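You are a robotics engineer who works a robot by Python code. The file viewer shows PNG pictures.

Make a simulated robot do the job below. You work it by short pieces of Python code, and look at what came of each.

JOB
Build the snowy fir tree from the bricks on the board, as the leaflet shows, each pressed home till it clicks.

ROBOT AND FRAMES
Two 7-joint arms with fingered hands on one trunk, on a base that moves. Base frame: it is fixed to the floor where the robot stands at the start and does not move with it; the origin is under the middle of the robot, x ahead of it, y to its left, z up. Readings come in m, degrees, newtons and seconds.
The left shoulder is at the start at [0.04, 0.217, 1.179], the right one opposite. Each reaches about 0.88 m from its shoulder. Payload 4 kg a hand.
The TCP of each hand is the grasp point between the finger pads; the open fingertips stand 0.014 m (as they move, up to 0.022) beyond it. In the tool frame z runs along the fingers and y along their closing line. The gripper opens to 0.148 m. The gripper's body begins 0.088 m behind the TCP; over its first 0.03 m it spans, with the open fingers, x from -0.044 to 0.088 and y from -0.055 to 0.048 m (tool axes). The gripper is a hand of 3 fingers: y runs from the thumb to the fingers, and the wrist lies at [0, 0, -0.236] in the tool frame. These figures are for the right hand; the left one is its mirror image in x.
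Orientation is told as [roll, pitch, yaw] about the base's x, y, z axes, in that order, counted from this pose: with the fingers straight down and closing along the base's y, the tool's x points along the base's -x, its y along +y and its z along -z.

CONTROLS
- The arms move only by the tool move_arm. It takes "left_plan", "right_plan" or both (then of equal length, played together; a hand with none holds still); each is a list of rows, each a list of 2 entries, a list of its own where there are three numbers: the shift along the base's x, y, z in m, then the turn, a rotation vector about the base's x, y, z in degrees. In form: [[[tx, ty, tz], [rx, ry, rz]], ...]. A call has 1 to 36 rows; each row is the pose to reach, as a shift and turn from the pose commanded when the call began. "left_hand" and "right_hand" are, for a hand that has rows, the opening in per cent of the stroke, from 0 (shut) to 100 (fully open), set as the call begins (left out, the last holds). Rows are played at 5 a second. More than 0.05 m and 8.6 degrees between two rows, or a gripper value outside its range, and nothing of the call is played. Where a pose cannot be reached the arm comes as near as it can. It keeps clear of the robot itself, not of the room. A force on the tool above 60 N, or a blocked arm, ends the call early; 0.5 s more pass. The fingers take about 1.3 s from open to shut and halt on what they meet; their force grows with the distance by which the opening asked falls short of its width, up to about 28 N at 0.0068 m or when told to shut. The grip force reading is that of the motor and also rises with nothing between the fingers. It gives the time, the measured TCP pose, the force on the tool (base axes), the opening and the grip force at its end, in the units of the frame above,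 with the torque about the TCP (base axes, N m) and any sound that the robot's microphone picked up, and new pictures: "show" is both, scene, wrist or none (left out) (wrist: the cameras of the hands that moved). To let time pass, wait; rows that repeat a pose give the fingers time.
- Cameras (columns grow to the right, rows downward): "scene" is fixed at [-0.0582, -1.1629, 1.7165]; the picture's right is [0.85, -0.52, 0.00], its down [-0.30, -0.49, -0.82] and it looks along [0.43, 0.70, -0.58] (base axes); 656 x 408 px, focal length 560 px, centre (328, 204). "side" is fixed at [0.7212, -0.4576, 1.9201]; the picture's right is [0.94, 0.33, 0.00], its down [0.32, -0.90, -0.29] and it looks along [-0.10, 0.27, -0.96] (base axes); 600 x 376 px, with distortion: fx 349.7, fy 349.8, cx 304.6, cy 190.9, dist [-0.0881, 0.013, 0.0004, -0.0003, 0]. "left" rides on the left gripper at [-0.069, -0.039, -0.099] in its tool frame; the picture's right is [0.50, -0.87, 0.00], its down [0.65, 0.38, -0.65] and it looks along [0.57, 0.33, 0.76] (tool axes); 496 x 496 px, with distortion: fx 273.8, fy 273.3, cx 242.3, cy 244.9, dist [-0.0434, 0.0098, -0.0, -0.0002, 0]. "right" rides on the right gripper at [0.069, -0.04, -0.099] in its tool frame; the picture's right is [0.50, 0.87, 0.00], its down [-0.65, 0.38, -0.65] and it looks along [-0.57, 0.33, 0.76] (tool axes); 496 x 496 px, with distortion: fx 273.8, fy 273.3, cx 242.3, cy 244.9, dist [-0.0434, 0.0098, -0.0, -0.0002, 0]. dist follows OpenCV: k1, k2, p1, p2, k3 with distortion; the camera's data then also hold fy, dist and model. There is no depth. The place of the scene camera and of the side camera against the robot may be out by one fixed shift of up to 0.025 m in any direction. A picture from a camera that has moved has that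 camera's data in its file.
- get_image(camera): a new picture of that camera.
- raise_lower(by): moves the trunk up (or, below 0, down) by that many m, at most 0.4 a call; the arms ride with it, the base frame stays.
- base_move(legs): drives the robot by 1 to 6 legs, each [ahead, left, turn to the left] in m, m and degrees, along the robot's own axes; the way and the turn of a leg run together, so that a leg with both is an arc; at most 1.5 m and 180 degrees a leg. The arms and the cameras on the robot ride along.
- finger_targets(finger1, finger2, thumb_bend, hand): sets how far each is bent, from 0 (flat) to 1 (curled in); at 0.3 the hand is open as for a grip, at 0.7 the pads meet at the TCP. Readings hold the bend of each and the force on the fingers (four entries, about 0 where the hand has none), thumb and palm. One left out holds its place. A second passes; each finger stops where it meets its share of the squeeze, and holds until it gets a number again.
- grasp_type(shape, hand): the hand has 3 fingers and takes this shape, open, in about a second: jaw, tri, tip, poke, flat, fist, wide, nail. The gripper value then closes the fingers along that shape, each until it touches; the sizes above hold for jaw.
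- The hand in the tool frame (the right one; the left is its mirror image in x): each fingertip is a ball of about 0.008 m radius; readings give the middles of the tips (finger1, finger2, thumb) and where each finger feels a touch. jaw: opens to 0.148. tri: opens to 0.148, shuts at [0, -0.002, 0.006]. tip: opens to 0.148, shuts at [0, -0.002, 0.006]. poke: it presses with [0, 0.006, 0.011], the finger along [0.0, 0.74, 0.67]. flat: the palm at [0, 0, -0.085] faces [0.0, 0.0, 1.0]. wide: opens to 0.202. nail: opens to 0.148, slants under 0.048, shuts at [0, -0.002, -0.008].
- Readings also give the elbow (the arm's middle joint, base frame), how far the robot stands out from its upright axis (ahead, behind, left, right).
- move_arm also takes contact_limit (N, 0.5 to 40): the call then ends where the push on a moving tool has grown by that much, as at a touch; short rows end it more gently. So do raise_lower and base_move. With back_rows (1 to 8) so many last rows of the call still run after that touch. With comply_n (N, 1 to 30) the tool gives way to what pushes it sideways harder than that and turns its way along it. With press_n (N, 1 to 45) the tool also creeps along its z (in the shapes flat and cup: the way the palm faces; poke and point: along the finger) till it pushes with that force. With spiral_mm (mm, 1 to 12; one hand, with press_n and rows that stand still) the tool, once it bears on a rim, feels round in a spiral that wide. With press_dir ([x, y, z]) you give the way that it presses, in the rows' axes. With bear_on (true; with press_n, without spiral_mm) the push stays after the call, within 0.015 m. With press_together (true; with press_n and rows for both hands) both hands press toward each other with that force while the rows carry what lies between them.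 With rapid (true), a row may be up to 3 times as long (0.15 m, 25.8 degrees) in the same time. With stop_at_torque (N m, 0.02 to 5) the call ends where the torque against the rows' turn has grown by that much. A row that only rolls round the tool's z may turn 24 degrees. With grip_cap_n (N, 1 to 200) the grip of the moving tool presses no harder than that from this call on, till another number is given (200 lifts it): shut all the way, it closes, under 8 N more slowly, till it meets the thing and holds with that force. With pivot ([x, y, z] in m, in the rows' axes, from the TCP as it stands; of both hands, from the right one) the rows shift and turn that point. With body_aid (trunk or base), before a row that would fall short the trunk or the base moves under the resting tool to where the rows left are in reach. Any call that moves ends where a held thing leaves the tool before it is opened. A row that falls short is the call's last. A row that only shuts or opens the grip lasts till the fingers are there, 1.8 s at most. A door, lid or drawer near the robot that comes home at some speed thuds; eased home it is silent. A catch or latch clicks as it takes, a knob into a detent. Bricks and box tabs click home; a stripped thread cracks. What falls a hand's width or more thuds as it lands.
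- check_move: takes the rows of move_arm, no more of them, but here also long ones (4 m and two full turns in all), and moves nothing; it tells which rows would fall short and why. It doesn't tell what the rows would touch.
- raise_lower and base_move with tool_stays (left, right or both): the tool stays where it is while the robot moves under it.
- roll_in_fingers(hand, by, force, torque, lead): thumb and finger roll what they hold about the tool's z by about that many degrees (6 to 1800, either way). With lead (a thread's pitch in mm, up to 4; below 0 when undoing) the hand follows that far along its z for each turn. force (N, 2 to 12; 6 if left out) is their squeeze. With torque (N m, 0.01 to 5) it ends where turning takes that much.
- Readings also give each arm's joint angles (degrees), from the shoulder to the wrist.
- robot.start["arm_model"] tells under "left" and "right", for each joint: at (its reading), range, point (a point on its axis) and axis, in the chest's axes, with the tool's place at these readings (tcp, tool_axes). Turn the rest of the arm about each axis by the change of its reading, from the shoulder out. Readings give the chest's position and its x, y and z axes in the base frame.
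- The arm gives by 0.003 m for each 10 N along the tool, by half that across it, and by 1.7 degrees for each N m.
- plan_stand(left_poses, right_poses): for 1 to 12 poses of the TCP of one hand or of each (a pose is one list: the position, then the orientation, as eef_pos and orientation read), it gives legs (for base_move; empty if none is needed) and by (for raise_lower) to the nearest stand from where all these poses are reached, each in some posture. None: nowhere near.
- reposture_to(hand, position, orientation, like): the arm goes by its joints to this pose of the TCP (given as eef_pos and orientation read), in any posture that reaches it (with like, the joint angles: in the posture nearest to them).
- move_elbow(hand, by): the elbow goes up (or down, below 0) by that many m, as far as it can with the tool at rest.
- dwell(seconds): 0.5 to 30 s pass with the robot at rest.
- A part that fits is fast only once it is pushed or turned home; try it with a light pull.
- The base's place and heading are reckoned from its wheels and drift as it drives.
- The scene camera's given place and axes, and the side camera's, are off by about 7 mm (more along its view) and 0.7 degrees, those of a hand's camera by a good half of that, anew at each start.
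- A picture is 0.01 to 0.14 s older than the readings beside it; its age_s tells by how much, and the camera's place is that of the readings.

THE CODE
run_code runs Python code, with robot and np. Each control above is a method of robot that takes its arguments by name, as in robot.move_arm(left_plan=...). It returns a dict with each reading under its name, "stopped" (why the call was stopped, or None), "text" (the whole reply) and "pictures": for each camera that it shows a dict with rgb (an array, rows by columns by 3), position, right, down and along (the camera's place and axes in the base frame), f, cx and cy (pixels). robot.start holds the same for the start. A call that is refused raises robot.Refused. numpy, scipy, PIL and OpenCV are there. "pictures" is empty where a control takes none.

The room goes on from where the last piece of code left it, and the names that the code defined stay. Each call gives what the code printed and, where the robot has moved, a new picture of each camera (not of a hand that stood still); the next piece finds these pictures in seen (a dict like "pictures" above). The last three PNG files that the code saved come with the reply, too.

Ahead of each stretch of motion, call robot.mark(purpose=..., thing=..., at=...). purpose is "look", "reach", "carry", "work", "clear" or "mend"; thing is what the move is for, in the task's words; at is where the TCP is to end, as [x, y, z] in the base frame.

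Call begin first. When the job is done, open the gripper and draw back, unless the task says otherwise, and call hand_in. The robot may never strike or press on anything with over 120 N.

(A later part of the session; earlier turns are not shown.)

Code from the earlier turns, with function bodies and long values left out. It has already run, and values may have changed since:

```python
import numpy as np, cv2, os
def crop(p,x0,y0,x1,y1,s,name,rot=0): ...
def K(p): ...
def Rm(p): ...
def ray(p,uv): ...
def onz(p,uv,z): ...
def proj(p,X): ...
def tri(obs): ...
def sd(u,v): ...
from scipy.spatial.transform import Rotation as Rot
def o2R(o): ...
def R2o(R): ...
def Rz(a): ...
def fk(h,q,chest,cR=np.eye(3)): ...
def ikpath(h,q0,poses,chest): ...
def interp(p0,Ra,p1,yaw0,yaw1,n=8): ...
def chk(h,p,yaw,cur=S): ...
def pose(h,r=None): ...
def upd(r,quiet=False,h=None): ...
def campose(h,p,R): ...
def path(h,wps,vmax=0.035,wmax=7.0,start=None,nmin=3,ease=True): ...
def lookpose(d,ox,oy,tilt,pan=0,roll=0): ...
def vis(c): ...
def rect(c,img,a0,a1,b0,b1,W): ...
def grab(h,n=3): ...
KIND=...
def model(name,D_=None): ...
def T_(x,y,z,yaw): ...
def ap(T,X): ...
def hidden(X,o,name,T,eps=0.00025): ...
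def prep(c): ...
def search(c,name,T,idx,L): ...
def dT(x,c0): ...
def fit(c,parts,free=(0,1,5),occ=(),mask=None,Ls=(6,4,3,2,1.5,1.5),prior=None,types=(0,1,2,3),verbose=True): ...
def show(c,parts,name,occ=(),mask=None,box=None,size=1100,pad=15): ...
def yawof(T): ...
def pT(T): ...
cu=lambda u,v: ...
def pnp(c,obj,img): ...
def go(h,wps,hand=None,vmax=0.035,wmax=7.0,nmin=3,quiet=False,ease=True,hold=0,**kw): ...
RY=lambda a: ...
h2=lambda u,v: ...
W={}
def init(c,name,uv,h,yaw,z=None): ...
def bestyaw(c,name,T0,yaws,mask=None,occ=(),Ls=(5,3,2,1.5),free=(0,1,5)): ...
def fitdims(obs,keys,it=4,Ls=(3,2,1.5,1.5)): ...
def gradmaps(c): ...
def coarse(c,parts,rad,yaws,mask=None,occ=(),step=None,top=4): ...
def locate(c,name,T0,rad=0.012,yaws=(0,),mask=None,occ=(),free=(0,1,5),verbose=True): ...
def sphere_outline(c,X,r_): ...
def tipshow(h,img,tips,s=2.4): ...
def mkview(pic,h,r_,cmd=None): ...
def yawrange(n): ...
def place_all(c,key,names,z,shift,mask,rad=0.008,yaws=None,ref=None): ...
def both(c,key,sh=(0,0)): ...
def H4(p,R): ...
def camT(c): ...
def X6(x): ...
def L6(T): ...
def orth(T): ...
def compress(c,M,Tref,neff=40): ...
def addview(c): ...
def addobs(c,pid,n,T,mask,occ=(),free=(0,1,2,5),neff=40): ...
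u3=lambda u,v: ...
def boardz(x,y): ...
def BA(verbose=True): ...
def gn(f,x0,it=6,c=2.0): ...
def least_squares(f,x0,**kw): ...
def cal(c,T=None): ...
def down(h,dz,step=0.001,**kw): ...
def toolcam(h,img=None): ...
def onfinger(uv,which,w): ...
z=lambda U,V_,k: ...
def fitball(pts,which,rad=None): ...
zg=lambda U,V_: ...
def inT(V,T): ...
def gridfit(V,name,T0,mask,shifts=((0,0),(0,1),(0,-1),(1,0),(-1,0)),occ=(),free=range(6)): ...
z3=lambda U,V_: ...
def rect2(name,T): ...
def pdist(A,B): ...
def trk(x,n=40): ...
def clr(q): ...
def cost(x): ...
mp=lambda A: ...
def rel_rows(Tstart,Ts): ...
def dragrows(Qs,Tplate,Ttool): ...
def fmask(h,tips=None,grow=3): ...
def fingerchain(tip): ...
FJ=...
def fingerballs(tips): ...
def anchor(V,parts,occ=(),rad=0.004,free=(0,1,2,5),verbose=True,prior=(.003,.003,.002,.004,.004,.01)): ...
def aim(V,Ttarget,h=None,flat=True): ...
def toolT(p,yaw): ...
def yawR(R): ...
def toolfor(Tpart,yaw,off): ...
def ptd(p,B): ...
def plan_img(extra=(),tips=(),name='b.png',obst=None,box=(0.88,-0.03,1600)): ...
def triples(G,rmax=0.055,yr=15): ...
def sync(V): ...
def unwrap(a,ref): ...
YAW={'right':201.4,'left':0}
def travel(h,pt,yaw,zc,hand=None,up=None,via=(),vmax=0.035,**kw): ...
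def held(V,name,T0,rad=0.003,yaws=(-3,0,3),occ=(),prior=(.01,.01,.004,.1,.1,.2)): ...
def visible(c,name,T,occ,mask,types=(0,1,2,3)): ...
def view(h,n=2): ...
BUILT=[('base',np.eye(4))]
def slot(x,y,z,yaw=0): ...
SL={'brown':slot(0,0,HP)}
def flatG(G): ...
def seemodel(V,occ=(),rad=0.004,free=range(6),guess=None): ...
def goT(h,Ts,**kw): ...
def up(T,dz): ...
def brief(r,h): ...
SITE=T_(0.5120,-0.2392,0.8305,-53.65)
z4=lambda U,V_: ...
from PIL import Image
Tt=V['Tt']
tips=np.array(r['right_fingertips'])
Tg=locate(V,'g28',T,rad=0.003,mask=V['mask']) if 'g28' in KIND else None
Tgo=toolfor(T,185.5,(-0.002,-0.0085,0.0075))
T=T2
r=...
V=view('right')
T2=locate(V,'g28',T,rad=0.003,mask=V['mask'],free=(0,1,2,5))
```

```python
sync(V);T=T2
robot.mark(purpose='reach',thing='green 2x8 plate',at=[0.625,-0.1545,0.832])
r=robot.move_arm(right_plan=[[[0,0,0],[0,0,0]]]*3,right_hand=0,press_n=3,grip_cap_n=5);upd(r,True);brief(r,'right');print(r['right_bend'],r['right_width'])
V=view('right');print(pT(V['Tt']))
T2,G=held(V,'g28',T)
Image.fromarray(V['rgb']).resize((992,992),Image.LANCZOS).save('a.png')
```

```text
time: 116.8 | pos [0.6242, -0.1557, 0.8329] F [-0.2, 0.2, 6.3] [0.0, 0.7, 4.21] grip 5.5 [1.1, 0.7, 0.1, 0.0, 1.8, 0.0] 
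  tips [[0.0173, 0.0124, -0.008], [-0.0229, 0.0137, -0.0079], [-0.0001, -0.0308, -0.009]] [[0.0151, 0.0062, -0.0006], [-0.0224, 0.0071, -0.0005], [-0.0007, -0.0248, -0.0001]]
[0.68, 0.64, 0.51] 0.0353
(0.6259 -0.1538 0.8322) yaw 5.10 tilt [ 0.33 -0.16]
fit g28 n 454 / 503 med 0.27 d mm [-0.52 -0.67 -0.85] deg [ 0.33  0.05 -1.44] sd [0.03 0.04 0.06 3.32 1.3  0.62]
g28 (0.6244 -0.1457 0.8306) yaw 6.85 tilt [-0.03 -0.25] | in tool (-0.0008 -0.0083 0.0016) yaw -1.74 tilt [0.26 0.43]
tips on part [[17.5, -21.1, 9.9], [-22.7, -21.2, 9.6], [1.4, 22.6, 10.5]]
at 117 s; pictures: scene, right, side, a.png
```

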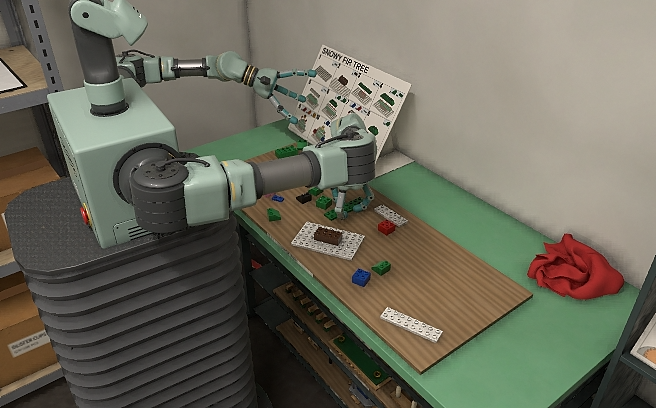

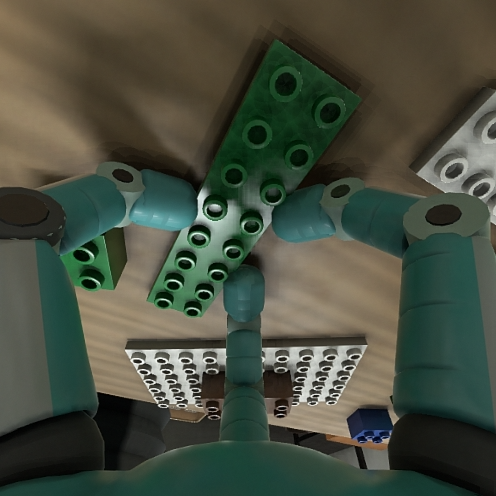

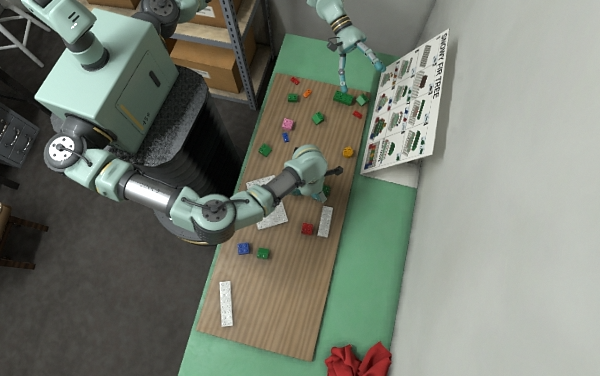

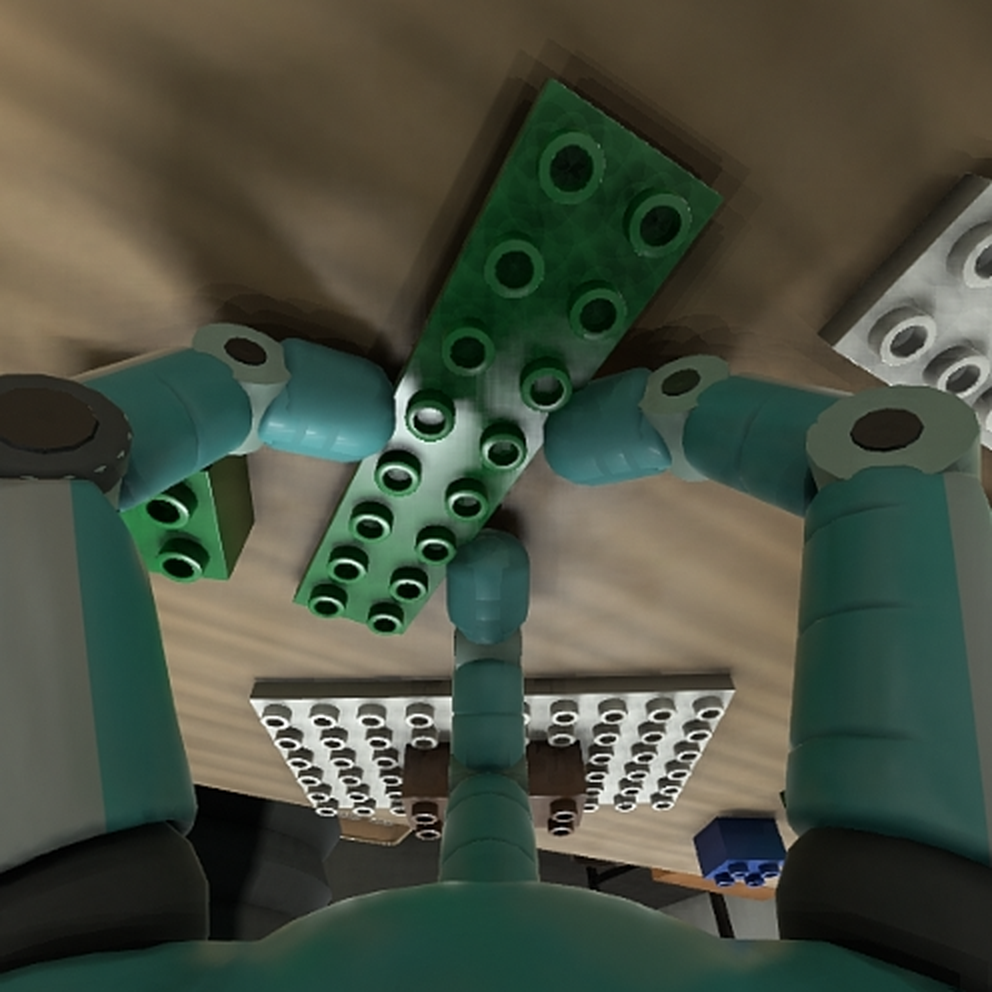

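```python
sync(V);T=T2
robot.mark(purpose='carry',thing='green 2x8 plate',at=[0.625,-0.154,0.872])
r=goT('right',[up(V['Tt'],0.043)],vmax=0.008,quiet=True);brief(r,'right');print(r['right_bend'],r['right_width'])
V=view('right');print(pT(V['Tt']))
T2,G2=held(V,'g28',V['Tt']@G)
Image.fromarray(V['rgb']).resize((992,992),Image.LANCZOS).save('a.png')
```

```text
time: 118.9 | pos [0.6248, -0.1566, 0.876] F [0.1, 0.9, -0.1] None grip 4.0 [3.6, 5.0, 0.1, 0.0, 4.0, 0.0] 
  tips [[0.012, 0.0066, -0.0093], [-0.0159, 0.0111, -0.0082], [0.0001, -0.023, -0.0078]] [[0.0104, 0.0082, -0.0022], [-0.0152, 0.0086, -0.0022], [-0.0034, -0.0173, -0.0002]]
[0.72, 0.7, 0.55] 0.0233
(0.6258 -0.1544 0.8766) yaw 5.31 tilt [ 0.3  -0.13]
fit g28 n 120 / 415 med 0.73 d mm [-0.42  0.22 -0.54] deg [ 2.18  0.3  -0.38] sd [ 0.1   0.12  0.18 10.27  3.24  1.8 ]
g28 (0.6214 -0.1484 0.8744) yaw 6.66 tilt [ 0.29 -2.46] | in tool (-0.0037 -0.0064 0.0022) yaw -1.36 tilt [0.35 2.63]
tips on part [[15.4, -12.9, 12.1], [-12.6, -16.8, 11.1], [4.2, 16.9, 9.2]]
at 119 s; pictures: scene, right, side, a.png
```

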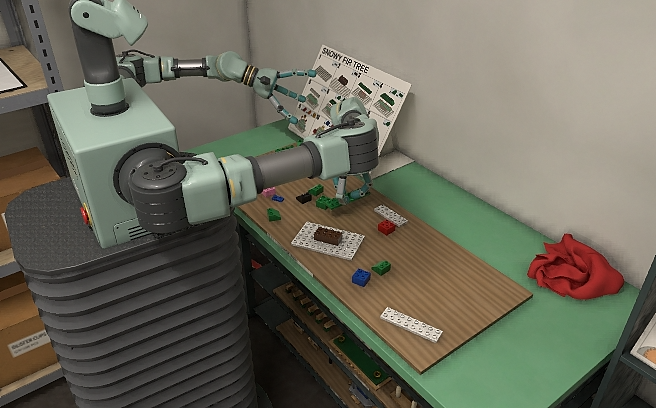

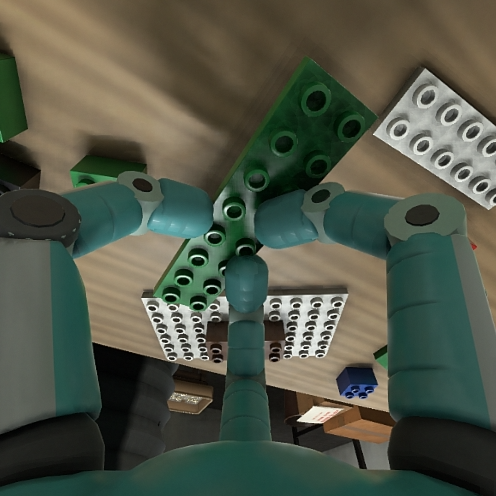

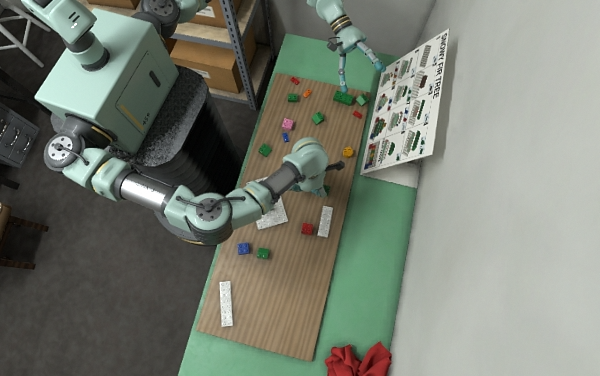

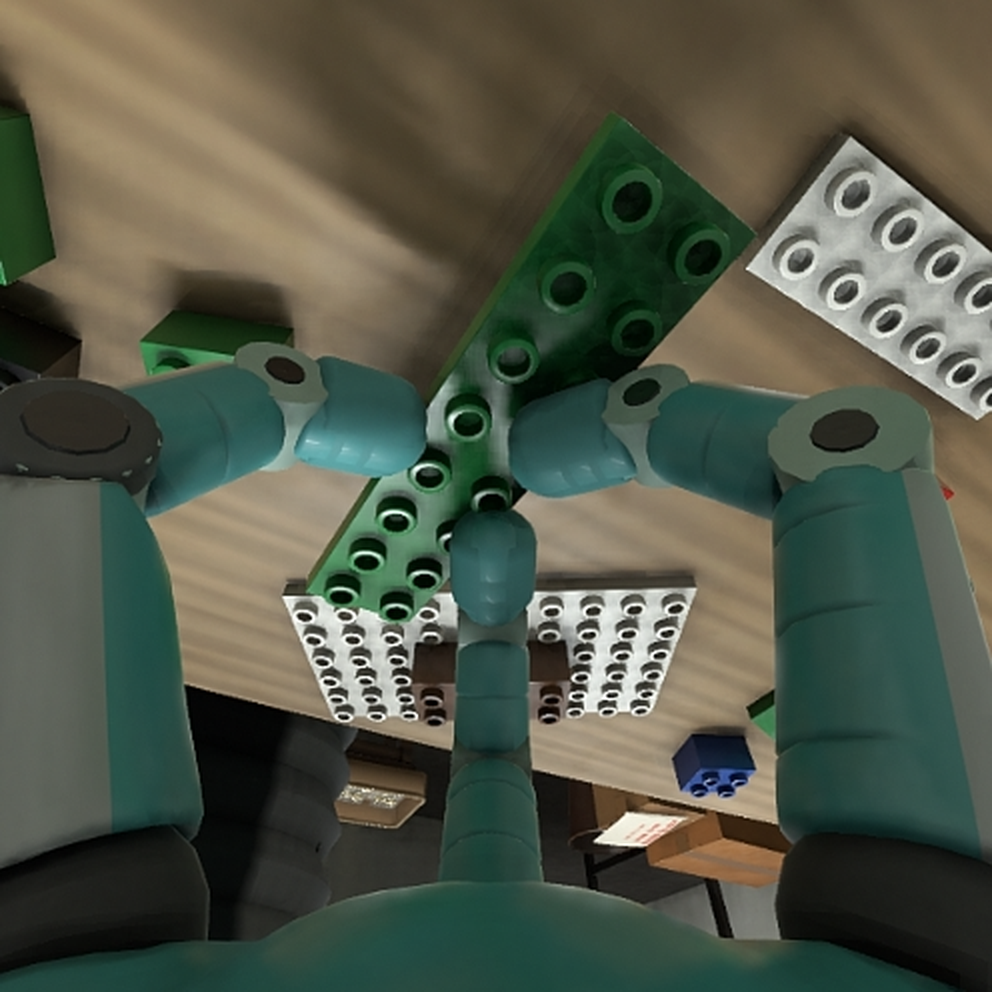

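```python
_fingerchain0=fingerchain
def fingerchain(tip):
    tip=np.array(tip,float)
    if tip[2]>-0.001: return _fingerchain0(tip)
    r_=np.hypot(*tip[:2])*1e3;er=np.r_[tip[:2]/np.hypot(*tip[:2]),0];ez=np.array([0,0,1.]);z=tip[2]*1e3
    g_=lambda k,j:np.interp(r_+12,FJ['r'],[a[j] for a in FJ[k]])
    return [(er*38+ez*-90)/1e3,(er*g_('mid',0)+ez*g_('mid',1))/1e3,(er*(r_+21)+ez*(z-8))/1e3,(er*(r_+1.5)+ez*(z-0.8))/1e3]
def score(V,name,T,occ=(),s=0.7):
    idx=visible(V,name,T,list(occ)+[(name,T)],V['mask'],(0,1,2,3))
    if len(idx)<10: return 0
    q,nr,w=search(V,name,T,idx,1.5);e=((proj(V,ap(T,model(name)['pts'][idx]))-q)*nr).sum(1);return (w*np.exp(-(e/s)**2)).mean()
def rotp(T,rx=0,ry=0,rz=0,c=(0,0,0)):
    R=Rot.from_rotvec(np.radians([rx,ry,rz])).as_matrix();c=np.array(c,float);return T@H4(c-R@c,R)
def held2(V,name,T0,rolls=(0,),pitches=(0,),yaws=(-3,0,3),dzs=(0,),rad=0.005,occ=(),c=(0,0,0.004),top=5):
    out=[]
    for a in rolls:
      for b in pitches:
        for dz in dzs:
            T=up(rotp(T0,a,b,0,c),dz);Dm,s=coarse(V,[(name,T)],rad,yaws,V['mask'],occ);out.append((s,Dm@T))
    out.sort(key=lambda o:-o[0]);res=[]
    for s,T in out[:top]:
        try:
            Dm,M=fit(V,[(name,T)],mask=V['mask'],occ=occ,free=range(6),Ls=(4,3,2,1.5,1.5),prior=(.01,.01,.006,.2,.2,.2),verbose=False);T=Dm@T;res.append((score(V,name,T,occ),T))
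        except Exception as e: pass
    res.sort(key=lambda o:-o[0]);print([round(o[0],2) for o in res]);T=res[0][1];G=inT(V,T)
    print(name,pT(T),'| in tool',pT(G));print('tips on part',(ap(np.linalg.inv(G),np.array(V['r'][V['hand']+'_fingertips']))*1e3).round(1).tolist());return T,G
V['balls']=np.array([np.r_[X,r_] for X,r_ in fingerballs(V['r']['right_fingertips'])])
T2,G2=held2(V,'g28',V['Tt']@G,rolls=(-30,-20,-10,0,10,20,30),dzs=(0,-0.003))
im=show(V,[('g28',T2)],None,mask=V['mask'],box=[100,30,420,350])
Image.fromarray(im).save('a.png')
```

```text
[np.float64(0.59), np.float64(0.59), np.float64(0.59), np.float64(0.59), np.float64(0.19)]
g28 (0.6248 -0.1528 0.8701) yaw 2.69 tilt [ 0.32 -4.38] | in tool (-0.0008 -0.0017 0.0065) yaw 2.62 tilt [0.2  4.55]
tips on part [[13.1, -6.4, 16.4], [-14.6, -12.3, 15.6], [-0.2, 22.4, 12.5]]
at 119 s; pictures: a.png
```

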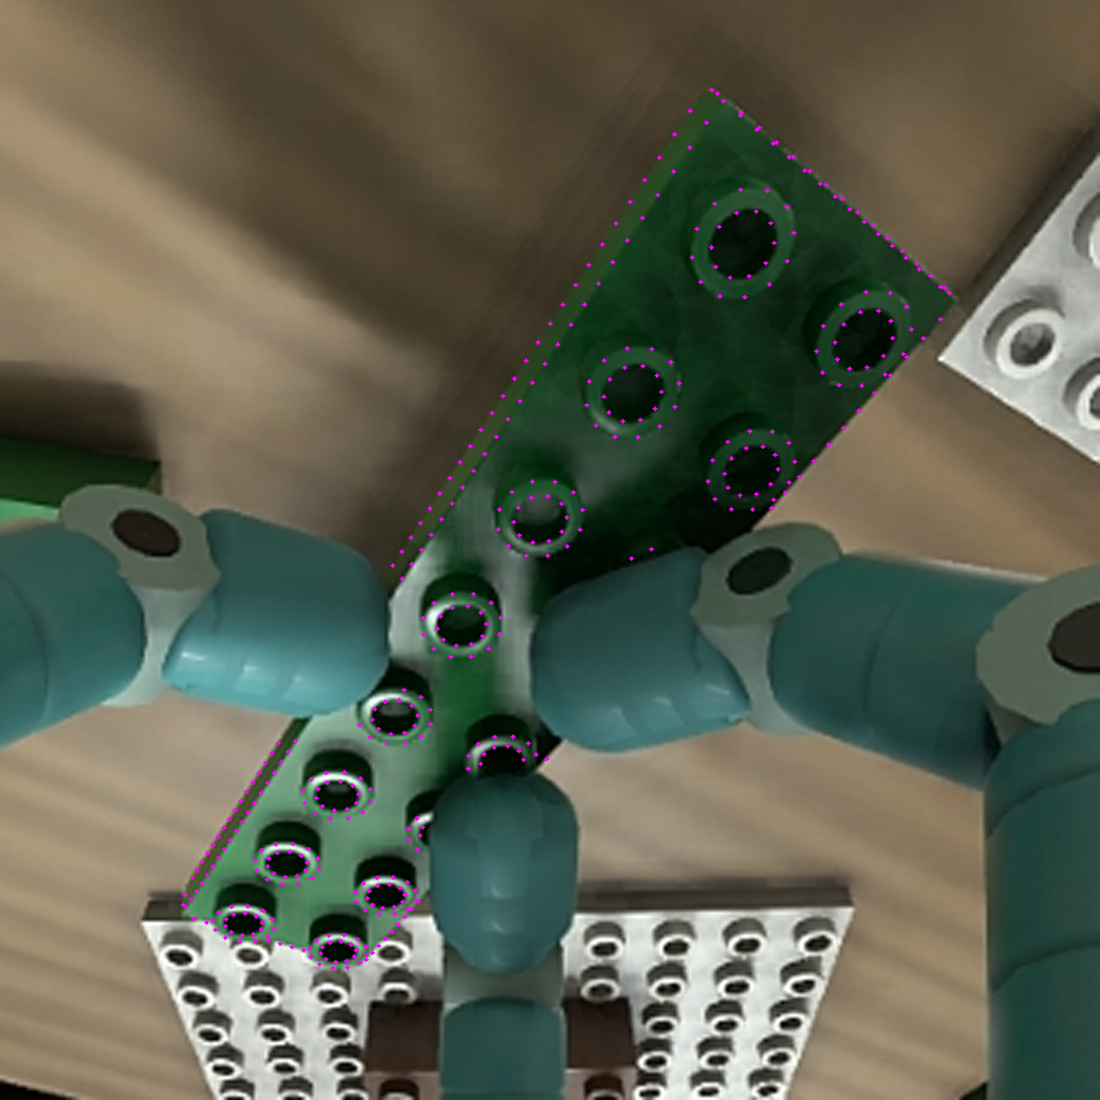

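```python
sync(V);G=G2
Ts=SITE@SL['g28'];print(pT(Ts))
Tg=up(Ts,0.011)@np.linalg.inv(G);print(pT(Tg),yawR(Tg[:3,:3]))
mid=H4((V['Tt'][:3,3]+Tg[:3,3])/2+[0,0,0.003],Rot.from_matrix([V['Tt'][:3,:3],Tg[:3,:3]]).mean().as_matrix())
robot.mark(purpose='carry',thing='green 2x8 plate',at=[float(x) for x in Tg[:3,3]])
r=goT('right',[mid,Tg],vmax=0.025,wmax=7,quiet=True);brief(r,'right');print(r['right_bend'],r['right_width'])
YAW['right']=unwrap(yawR(Tg[:3,:3]),YAW['right'])
V=view('right');print(pT(V['Tt']))
T2,G2=held2(V,'g28',V['Tt']@G,rolls=(-10,0,10))
Tm=seemodel(V,occ=[('g28',T2)])
print('in model',pT(np.linalg.inv(Tm)@T2))
show(V,[('g28',T2)]+[(n,Tm@t) for n,t in BUILT],'a.png',mask=V['mask']);
```

```text
(0.5120 -0.2392 0.8561) yaw -53.65 tilt [0. 0.]
(0.5116 -0.2406 0.8737) yaw -51.00 tilt [-3.41 -3.02] 128.99554589758736
time: 121.5 | pos [0.5106, -0.2412, 0.8707] F [0.6, 0.3, 0.0] None grip 3.9 [4.2, 5.5, 0.0, 0.0, 4.0, 0.0] 
  tips [[0.0127, 0.0081, -0.0091], [-0.0159, 0.0111, -0.0082], [0.0001, -0.023, -0.0078]] [[0.0107, 0.0093, -0.0019], [-0.0151, 0.0079, -0.0021], [-0.0042, -0.0186, -0.0009]]
[0.72, 0.69, 0.55] 0.0233
(0.5116 -0.2421 0.8733) yaw -51.18 tilt [-3.69 -3.08]
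[np.float64(0.61), np.float64(0.61), np.float64(0.61)]
g28 (0.5119 -0.2409 0.8668) yaw -55.07 tilt [0.15 0.05] | in tool (-0.0008 -0.0016 0.0064) yaw 3.86 tilt [0.14 4.66]
tips on part [[14.0, -7.5, 16.3], [-14.4, -12.5, 15.5], [-0.7, 22.5, 12.4]]
fit base n 575 / 607 med 0.21 d mm [-0.08  0.47  2.06] deg [-0.05  0.07 -0.06] sd [0.03 0.02 0.05 0.79 1.38 0.43]
model (0.5109 -0.2391 0.8326) yaw -53.71 tilt [0.07 0.05]
in model (0.0021 -0.0003 0.0342) yaw -1.37 tilt [0.04 0.06]
at 121 s; pictures: scene, right, side, a.png
```

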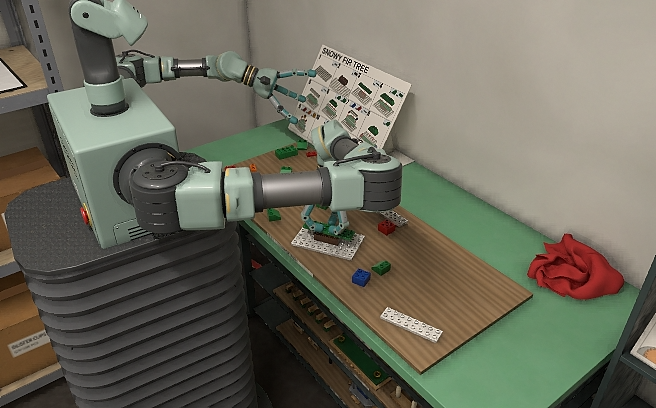

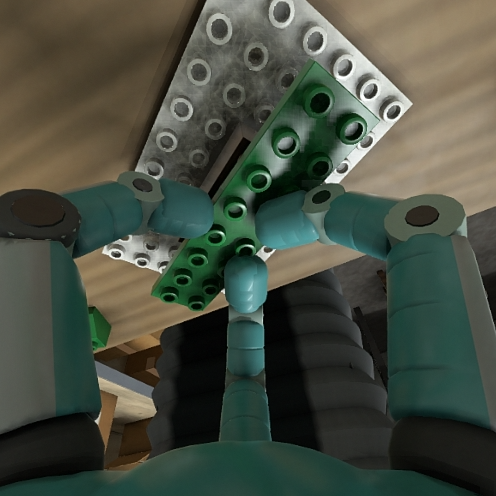

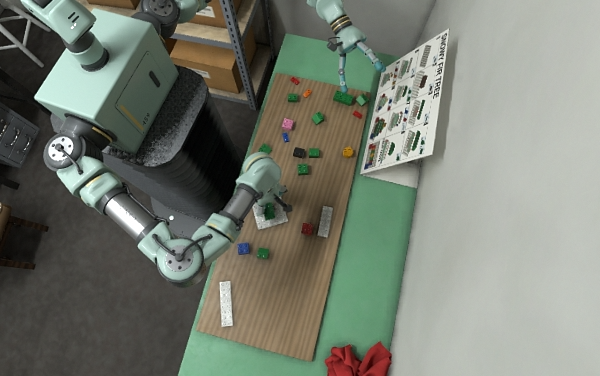

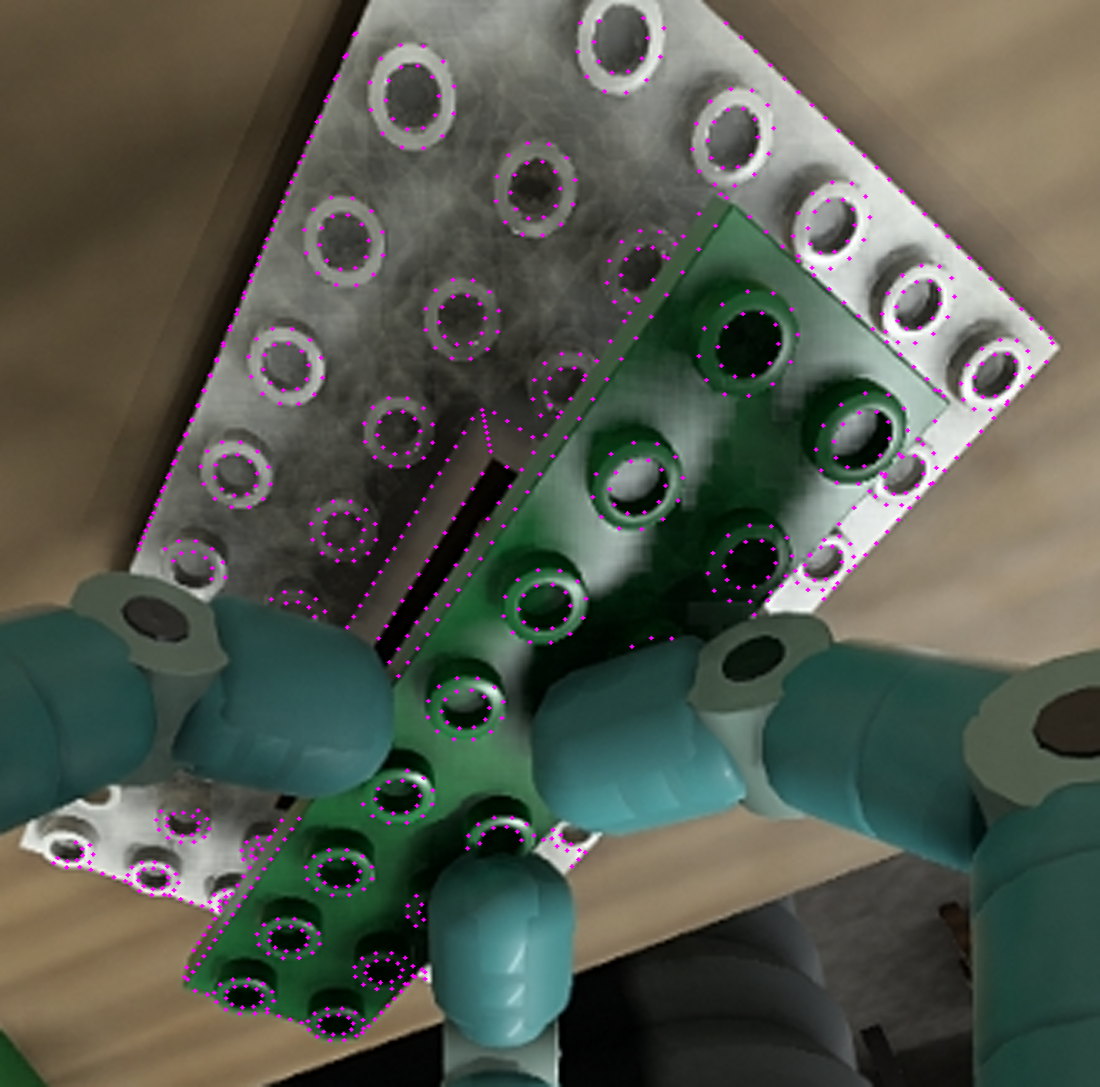

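```python
sync(V);G=G2
Ts=Tm@SL['g28']
Ta=up(Ts,0.0065)@np.linalg.inv(G);Tb=up(Ts,0.0032)@np.linalg.inv(G)
robot.mark(purpose='carry',thing='green 2x8 plate',at=[float(x) for x in Tb[:3,3]])
r=goT('right',[Ta,Tb],vmax=0.003,quiet=True);brief(r,'right');print(r['right_bend'],r['right_width'])
V=view('right');print(pT(V['Tt']))
T2,G2=held2(V,'g28',V['Tt']@G,rolls=(0,),yaws=(0,),rad=0.002)
Tm=seemodel(V,occ=[('g28',T2)],guess=Tm)
print('in model',pT(np.linalg.inv(Tm)@T2))
show(V,[('g28',T2)]+[(n,Tm@t) for n,t in BUILT],'a.png',mask=V['mask']);
```

```text
time: 122.8 | pos [0.5089, -0.2407, 0.8667] F [-0.5, -1.2, 1.9] None grip 3.7 [5.3, 5.8, 0.0, 0.1, 3.8, 0.0] 
  tips [[0.0127, 0.0081, -0.0091], [-0.0167, 0.011, -0.0085], [0.0001, -0.023, -0.0078]] [[0.0105, 0.0091, -0.0016], [-0.0149, 0.0078, -0.0022], [-0.0039, -0.0186, -0.0007]]
[0.72, 0.69, 0.55] 0.0233
(0.5111 -0.2407 0.8680) yaw -49.81 tilt [-3.38 -3.19]
[np.float64(0.62)]
g28 (0.5113 -0.2395 0.8615) yaw -53.90 tilt [-0.45 -0.03] | in tool (-0.0008 -0.0015 0.0063) yaw 4.08 tilt [-0.01  5.  ]
tips on part [[14.0, -7.2, 16.2], [-15.1, -12.2, 15.9], [-0.7, 22.7, 12.2]]
fit base n 579 / 615 med 0.19 d mm [-0.1  -0.03 -0.8 ] deg [-0.07 -0.05 -0.01] sd [0.03 0.02 0.04 0.74 1.26 0.41]
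model (0.5124 -0.2389 0.8318) yaw -53.72 tilt [0.02 0.12]
in model (-0.0001 -0.0013 0.0297) yaw -0.18 tilt [-0.16 -0.47]
at 123 s; pictures: scene, right, side, a.png
```

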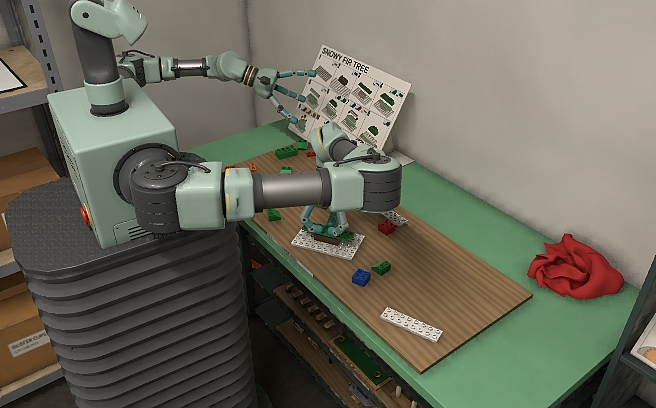

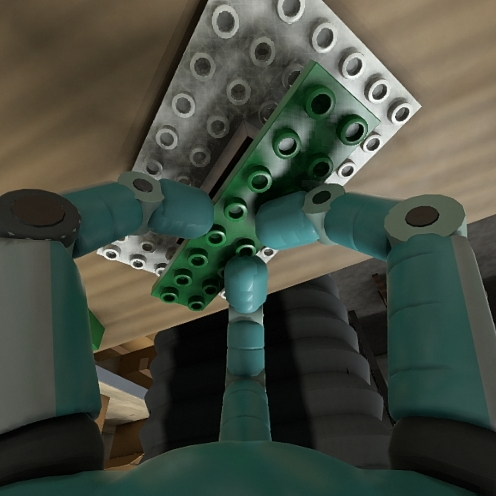

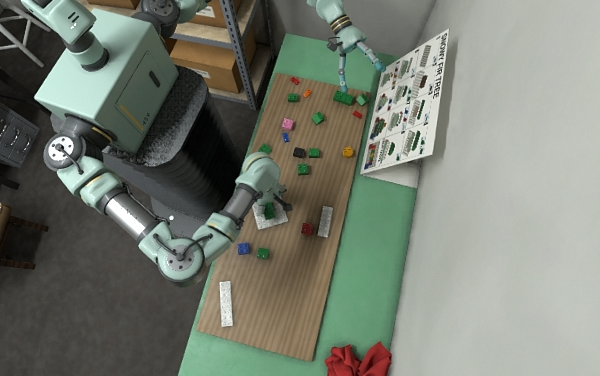

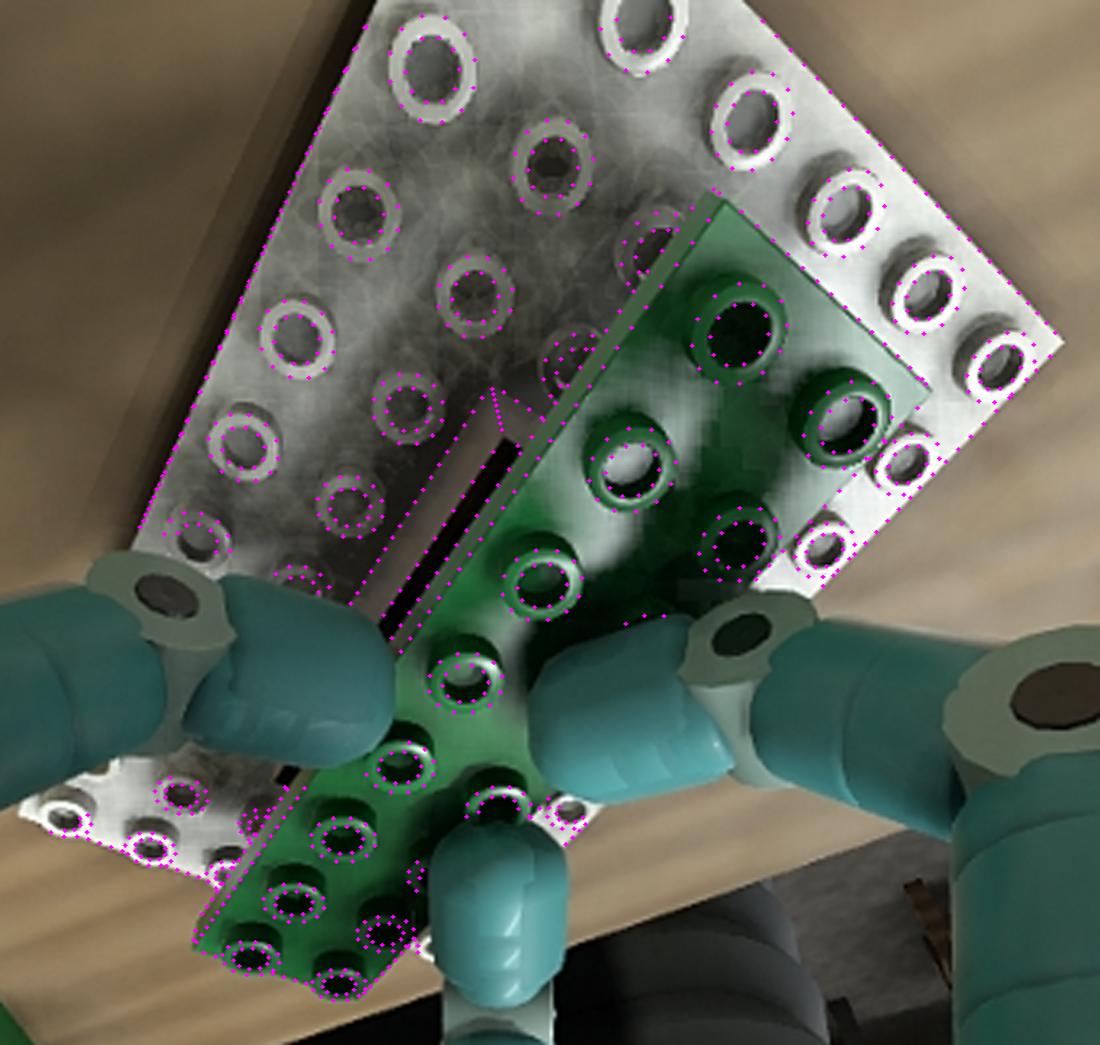

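```python
sync(V);G=G2
def err(Tm,T2,name): 
    E=np.linalg.inv(Tm@SL[name])@T2;print('off slot',pT(E));return E
E=err(Tm,T2,'g28')
d=-(Tm[:3,:3]@np.r_[E[:2,3],0])*1.1;print(d)
robot.mark(purpose='carry',thing='green 2x8 plate',at=[float(x) for x in V['Tt'][:3,3]+d])
r=robot.move_arm(right_plan=[[list(map(float,d*0.7+[0,0,0.0006])),[0,0,0.1]],[list(map(float,d+[0,0,0.0003])),[0,0,0.18]],[list(map(float,d)),[0,0,0.18]]]);upd(r,True);brief(r,'right')
V=view('right');print(pT(V['Tt']))
T2,G2=held2(V,'g28',V['Tt']@G,rolls=(0,),yaws=(0,),rad=0.002)
Tm=seemodel(V,occ=[('g28',T2)],guess=Tm);E=err(Tm,T2,'g28')
```

```text
off slot (-0.0001 -0.0013 0.0041) yaw -0.18 tilt [-0.16 -0.47]
[ 0.0012  0.0008 -0.    ]
time: 123.6 | pos [0.5099, -0.2405, 0.8671] F [-0.3, 0.2, -0.9] None grip 3.5 [4.3, 6.2, 0.0, 0.0, 3.7, 0.0] 
  tips [[0.0127, 0.0081, -0.0091], [-0.0167, 0.011, -0.0085], [0.0001, -0.023, -0.0078]] [[0.01, 0.0093, -0.0021], [-0.0163, 0.0081, -0.0022], [-0.0043, -0.0179, 0.0006]]
(0.5121 -0.2386 0.8681) yaw -49.76 tilt [-3.35 -3.18]
[np.float64(0.63)]
g28 (0.5124 -0.2376 0.8615) yaw -54.19 tilt [0.16 0.54] | in tool (-0.0007 -0.0014 0.0066) yaw 4.42 tilt [-0.04  4.15]
tips on part [[14.0, -7.3, 16.3], [-15.1, -12.5, 15.9], [-1.0, 22.6, 12.8]]
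fit base n 570 / 602 med 0.16 d mm [0.34 0.32 0.3 ] deg [ 0.04 -0.05 -0.52] sd [0.03 0.02 0.05 0.75 1.22 0.41]
model (0.5123 -0.2376 0.8321) yaw -54.24 tilt [-0.02  0.08]
off slot (0.0001 0.0001 0.0038) yaw 0.05 tilt [-0.27  0.41]
at 124 s; pictures: scene, side
```

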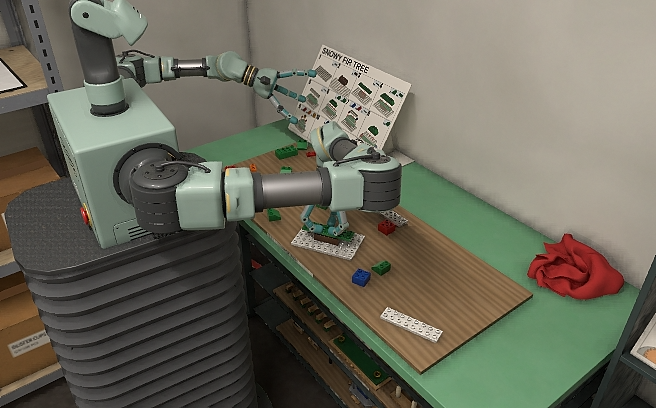

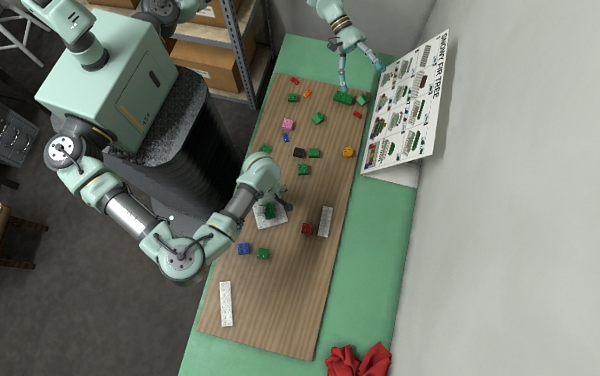

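```python
sync(V);G=G2
robot.mark(purpose='work',thing='green 2x8 plate',at=[float(x) for x in V['Tt'][:3,3]-[0,0,0.004]])
r=robot.move_arm(right_plan=[[[0,0,0],[0,0,0]]]*7,press_n=18,press_dir=[0,0,-1]);upd(r,True);brief(r,'right')
V=view('right');print(pT(V['Tt']))
T2,G2=held2(V,'g28',V['Tt']@G,rolls=(-8,0,8),yaws=(0,),dzs=(0,0.004),rad=0.003)
Tm=seemodel(V,occ=[('g28',T2)],guess=Tm);E=err(Tm,T2,'g28')
show(V,[('g28',T2)]+[(n,Tm@t) for n,t in BUILT],'a.png',mask=V['mask']);
```

```text
time: 125.2 | pos [0.5113, -0.2395, 0.8637] F [-2.1, -0.6, 18.4] [-1.32, -0.99, 14.39] grip 5.3 [13.9, 13.0, 0.1, 0.0, 7.1, 0.1] 
  tips [[0.0115, 0.0079, -0.0098], [-0.0164, 0.0123, -0.0096], [-0.0001, -0.0222, -0.0078]] [[0.0114, 0.009, -0.0053], [-0.0163, 0.009, -0.0049], [-0.0025, -0.0171, -0.0021]]
(0.5129 -0.2374 0.8651) yaw -49.78 tilt [-3.22 -3.01]
[np.float64(0.63), np.float64(0.63), np.float64(0.63), np.float64(0.63), np.float64(0.47)]
g28 (0.5128 -0.2369 0.8601) yaw -54.37 tilt [-0.86  0.1 ] | in tool (-0.0005 -0.0007 0.0050) yaw 4.60 tilt [-0.42  5.  ]
tips on part [[12.6, -6.3, 15.4], [-14.8, -12.9, 15.8], [-1.4, 22.5, 10.9]]
fit base n 571 / 604 med 0.16 d mm [ 0.23 -0.21 -0.52] deg [-0.02  0.06 -0.15] sd [0.03 0.02 0.04 0.71 1.14 0.4 ]
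model (0.5127 -0.2369 0.8315) yaw -54.39 tilt [0.04 0.11]
off slot (0.0001 0.0000 0.0029) yaw 0.02 tilt [-0.52 -0.74]
at 125 s; pictures: scene, side, a.png
```

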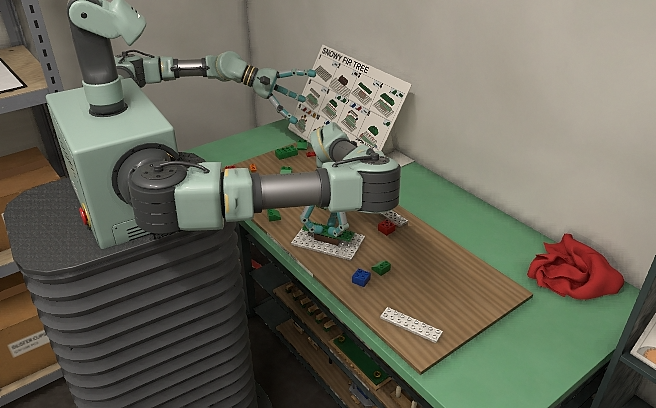

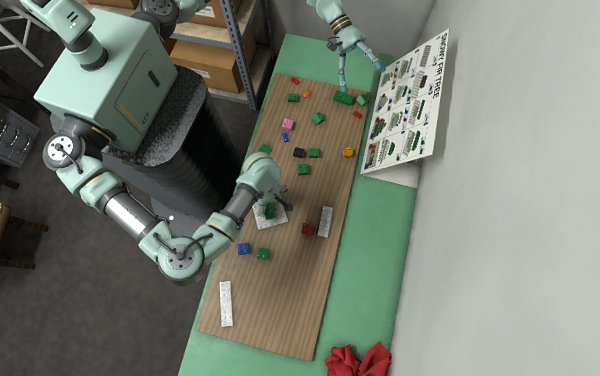

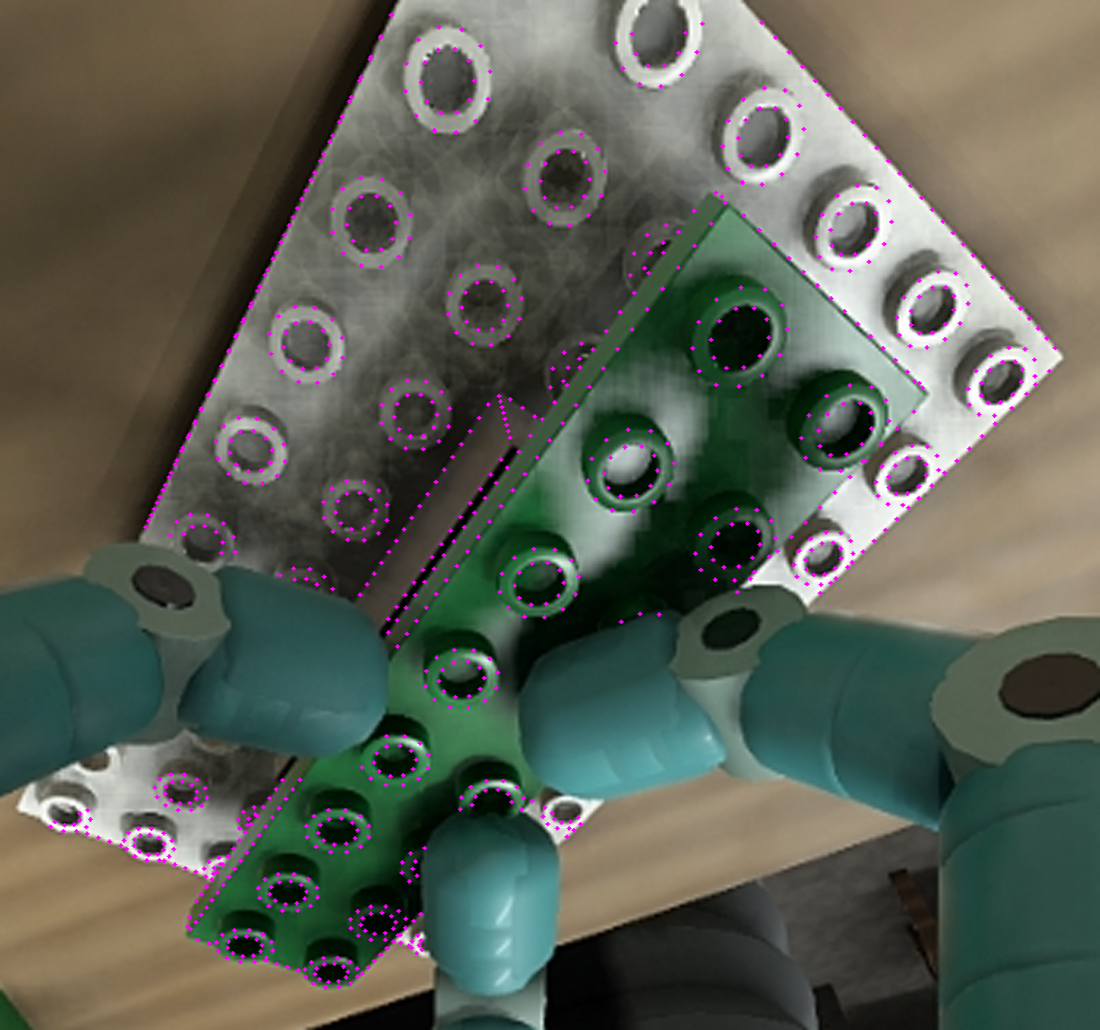

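```python
G=G2
r=robot.move_arm(right_plan=[[[0,0,0],[0,0,0]]]*6,press_n=28,press_dir=[0,0,-1]);upd(r,True);brief(r,'right')
V=view('right');print(pT(V['Tt']))
T2,G2=held2(V,'g28',V['Tt']@G,rolls=(-8,0,8),yaws=(0,),dzs=(0,0.004),rad=0.003)
Tm=seemodel(V,occ=[('g28',T2)],guess=Tm);E=err(Tm,T2,'g28')
show(V,[('g28',T2)]+[(n,Tm@t) for n,t in BUILT],'a.png',mask=V['mask']);
```

```text
time: 126.6 | heard: click | pos [0.5096, -0.239, 0.8605] F [-2.9, -3.1, 27.1] [-1.73, -1.65, 22.36] grip 5.0 [23.1, 23.2, 0.1, 0.0, 7.5, 0.0] 
  tips [[0.0107, 0.0081, -0.0111], [-0.0161, 0.0122, -0.0099], [-0.0002, -0.0211, -0.0095]] [[0.0102, 0.0082, -0.0057], [-0.0159, 0.0085, -0.0055], [-0.0034, -0.0171, -0.002]]
(0.5141 -0.2385 0.8612) yaw -49.83 tilt [-3.3  -2.78]
[np.float64(0.61), np.float64(0.61), np.float64(0.61), np.float64(0.47), np.float64(0.46)]
g28 (0.5140 -0.2382 0.8569) yaw -54.20 tilt [-0.12  0.15] | in tool (-0.0002 -0.0005 0.0043) yaw 4.38 tilt [-0.2   4.31]
tips on part [[11.5, -6.5, 15.9], [-14.9, -12.7, 15.1], [-1.6, 21.6, 12.2]]
fit base n 552 / 591 med 0.20 d mm [-0.38 -0.06 -0.27] deg [ 0.14 -0.01  0.09] sd [0.03 0.02 0.04 0.74 1.21 0.41]
model (0.5139 -0.2382 0.8313) yaw -54.30 tilt [ 0.02 -0.03]
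off slot (0.0001 0.0000 0.0000) yaw 0.09 tilt [-0.23 -0.02]
at 127 s; pictures: scene, right, side, a.png
```

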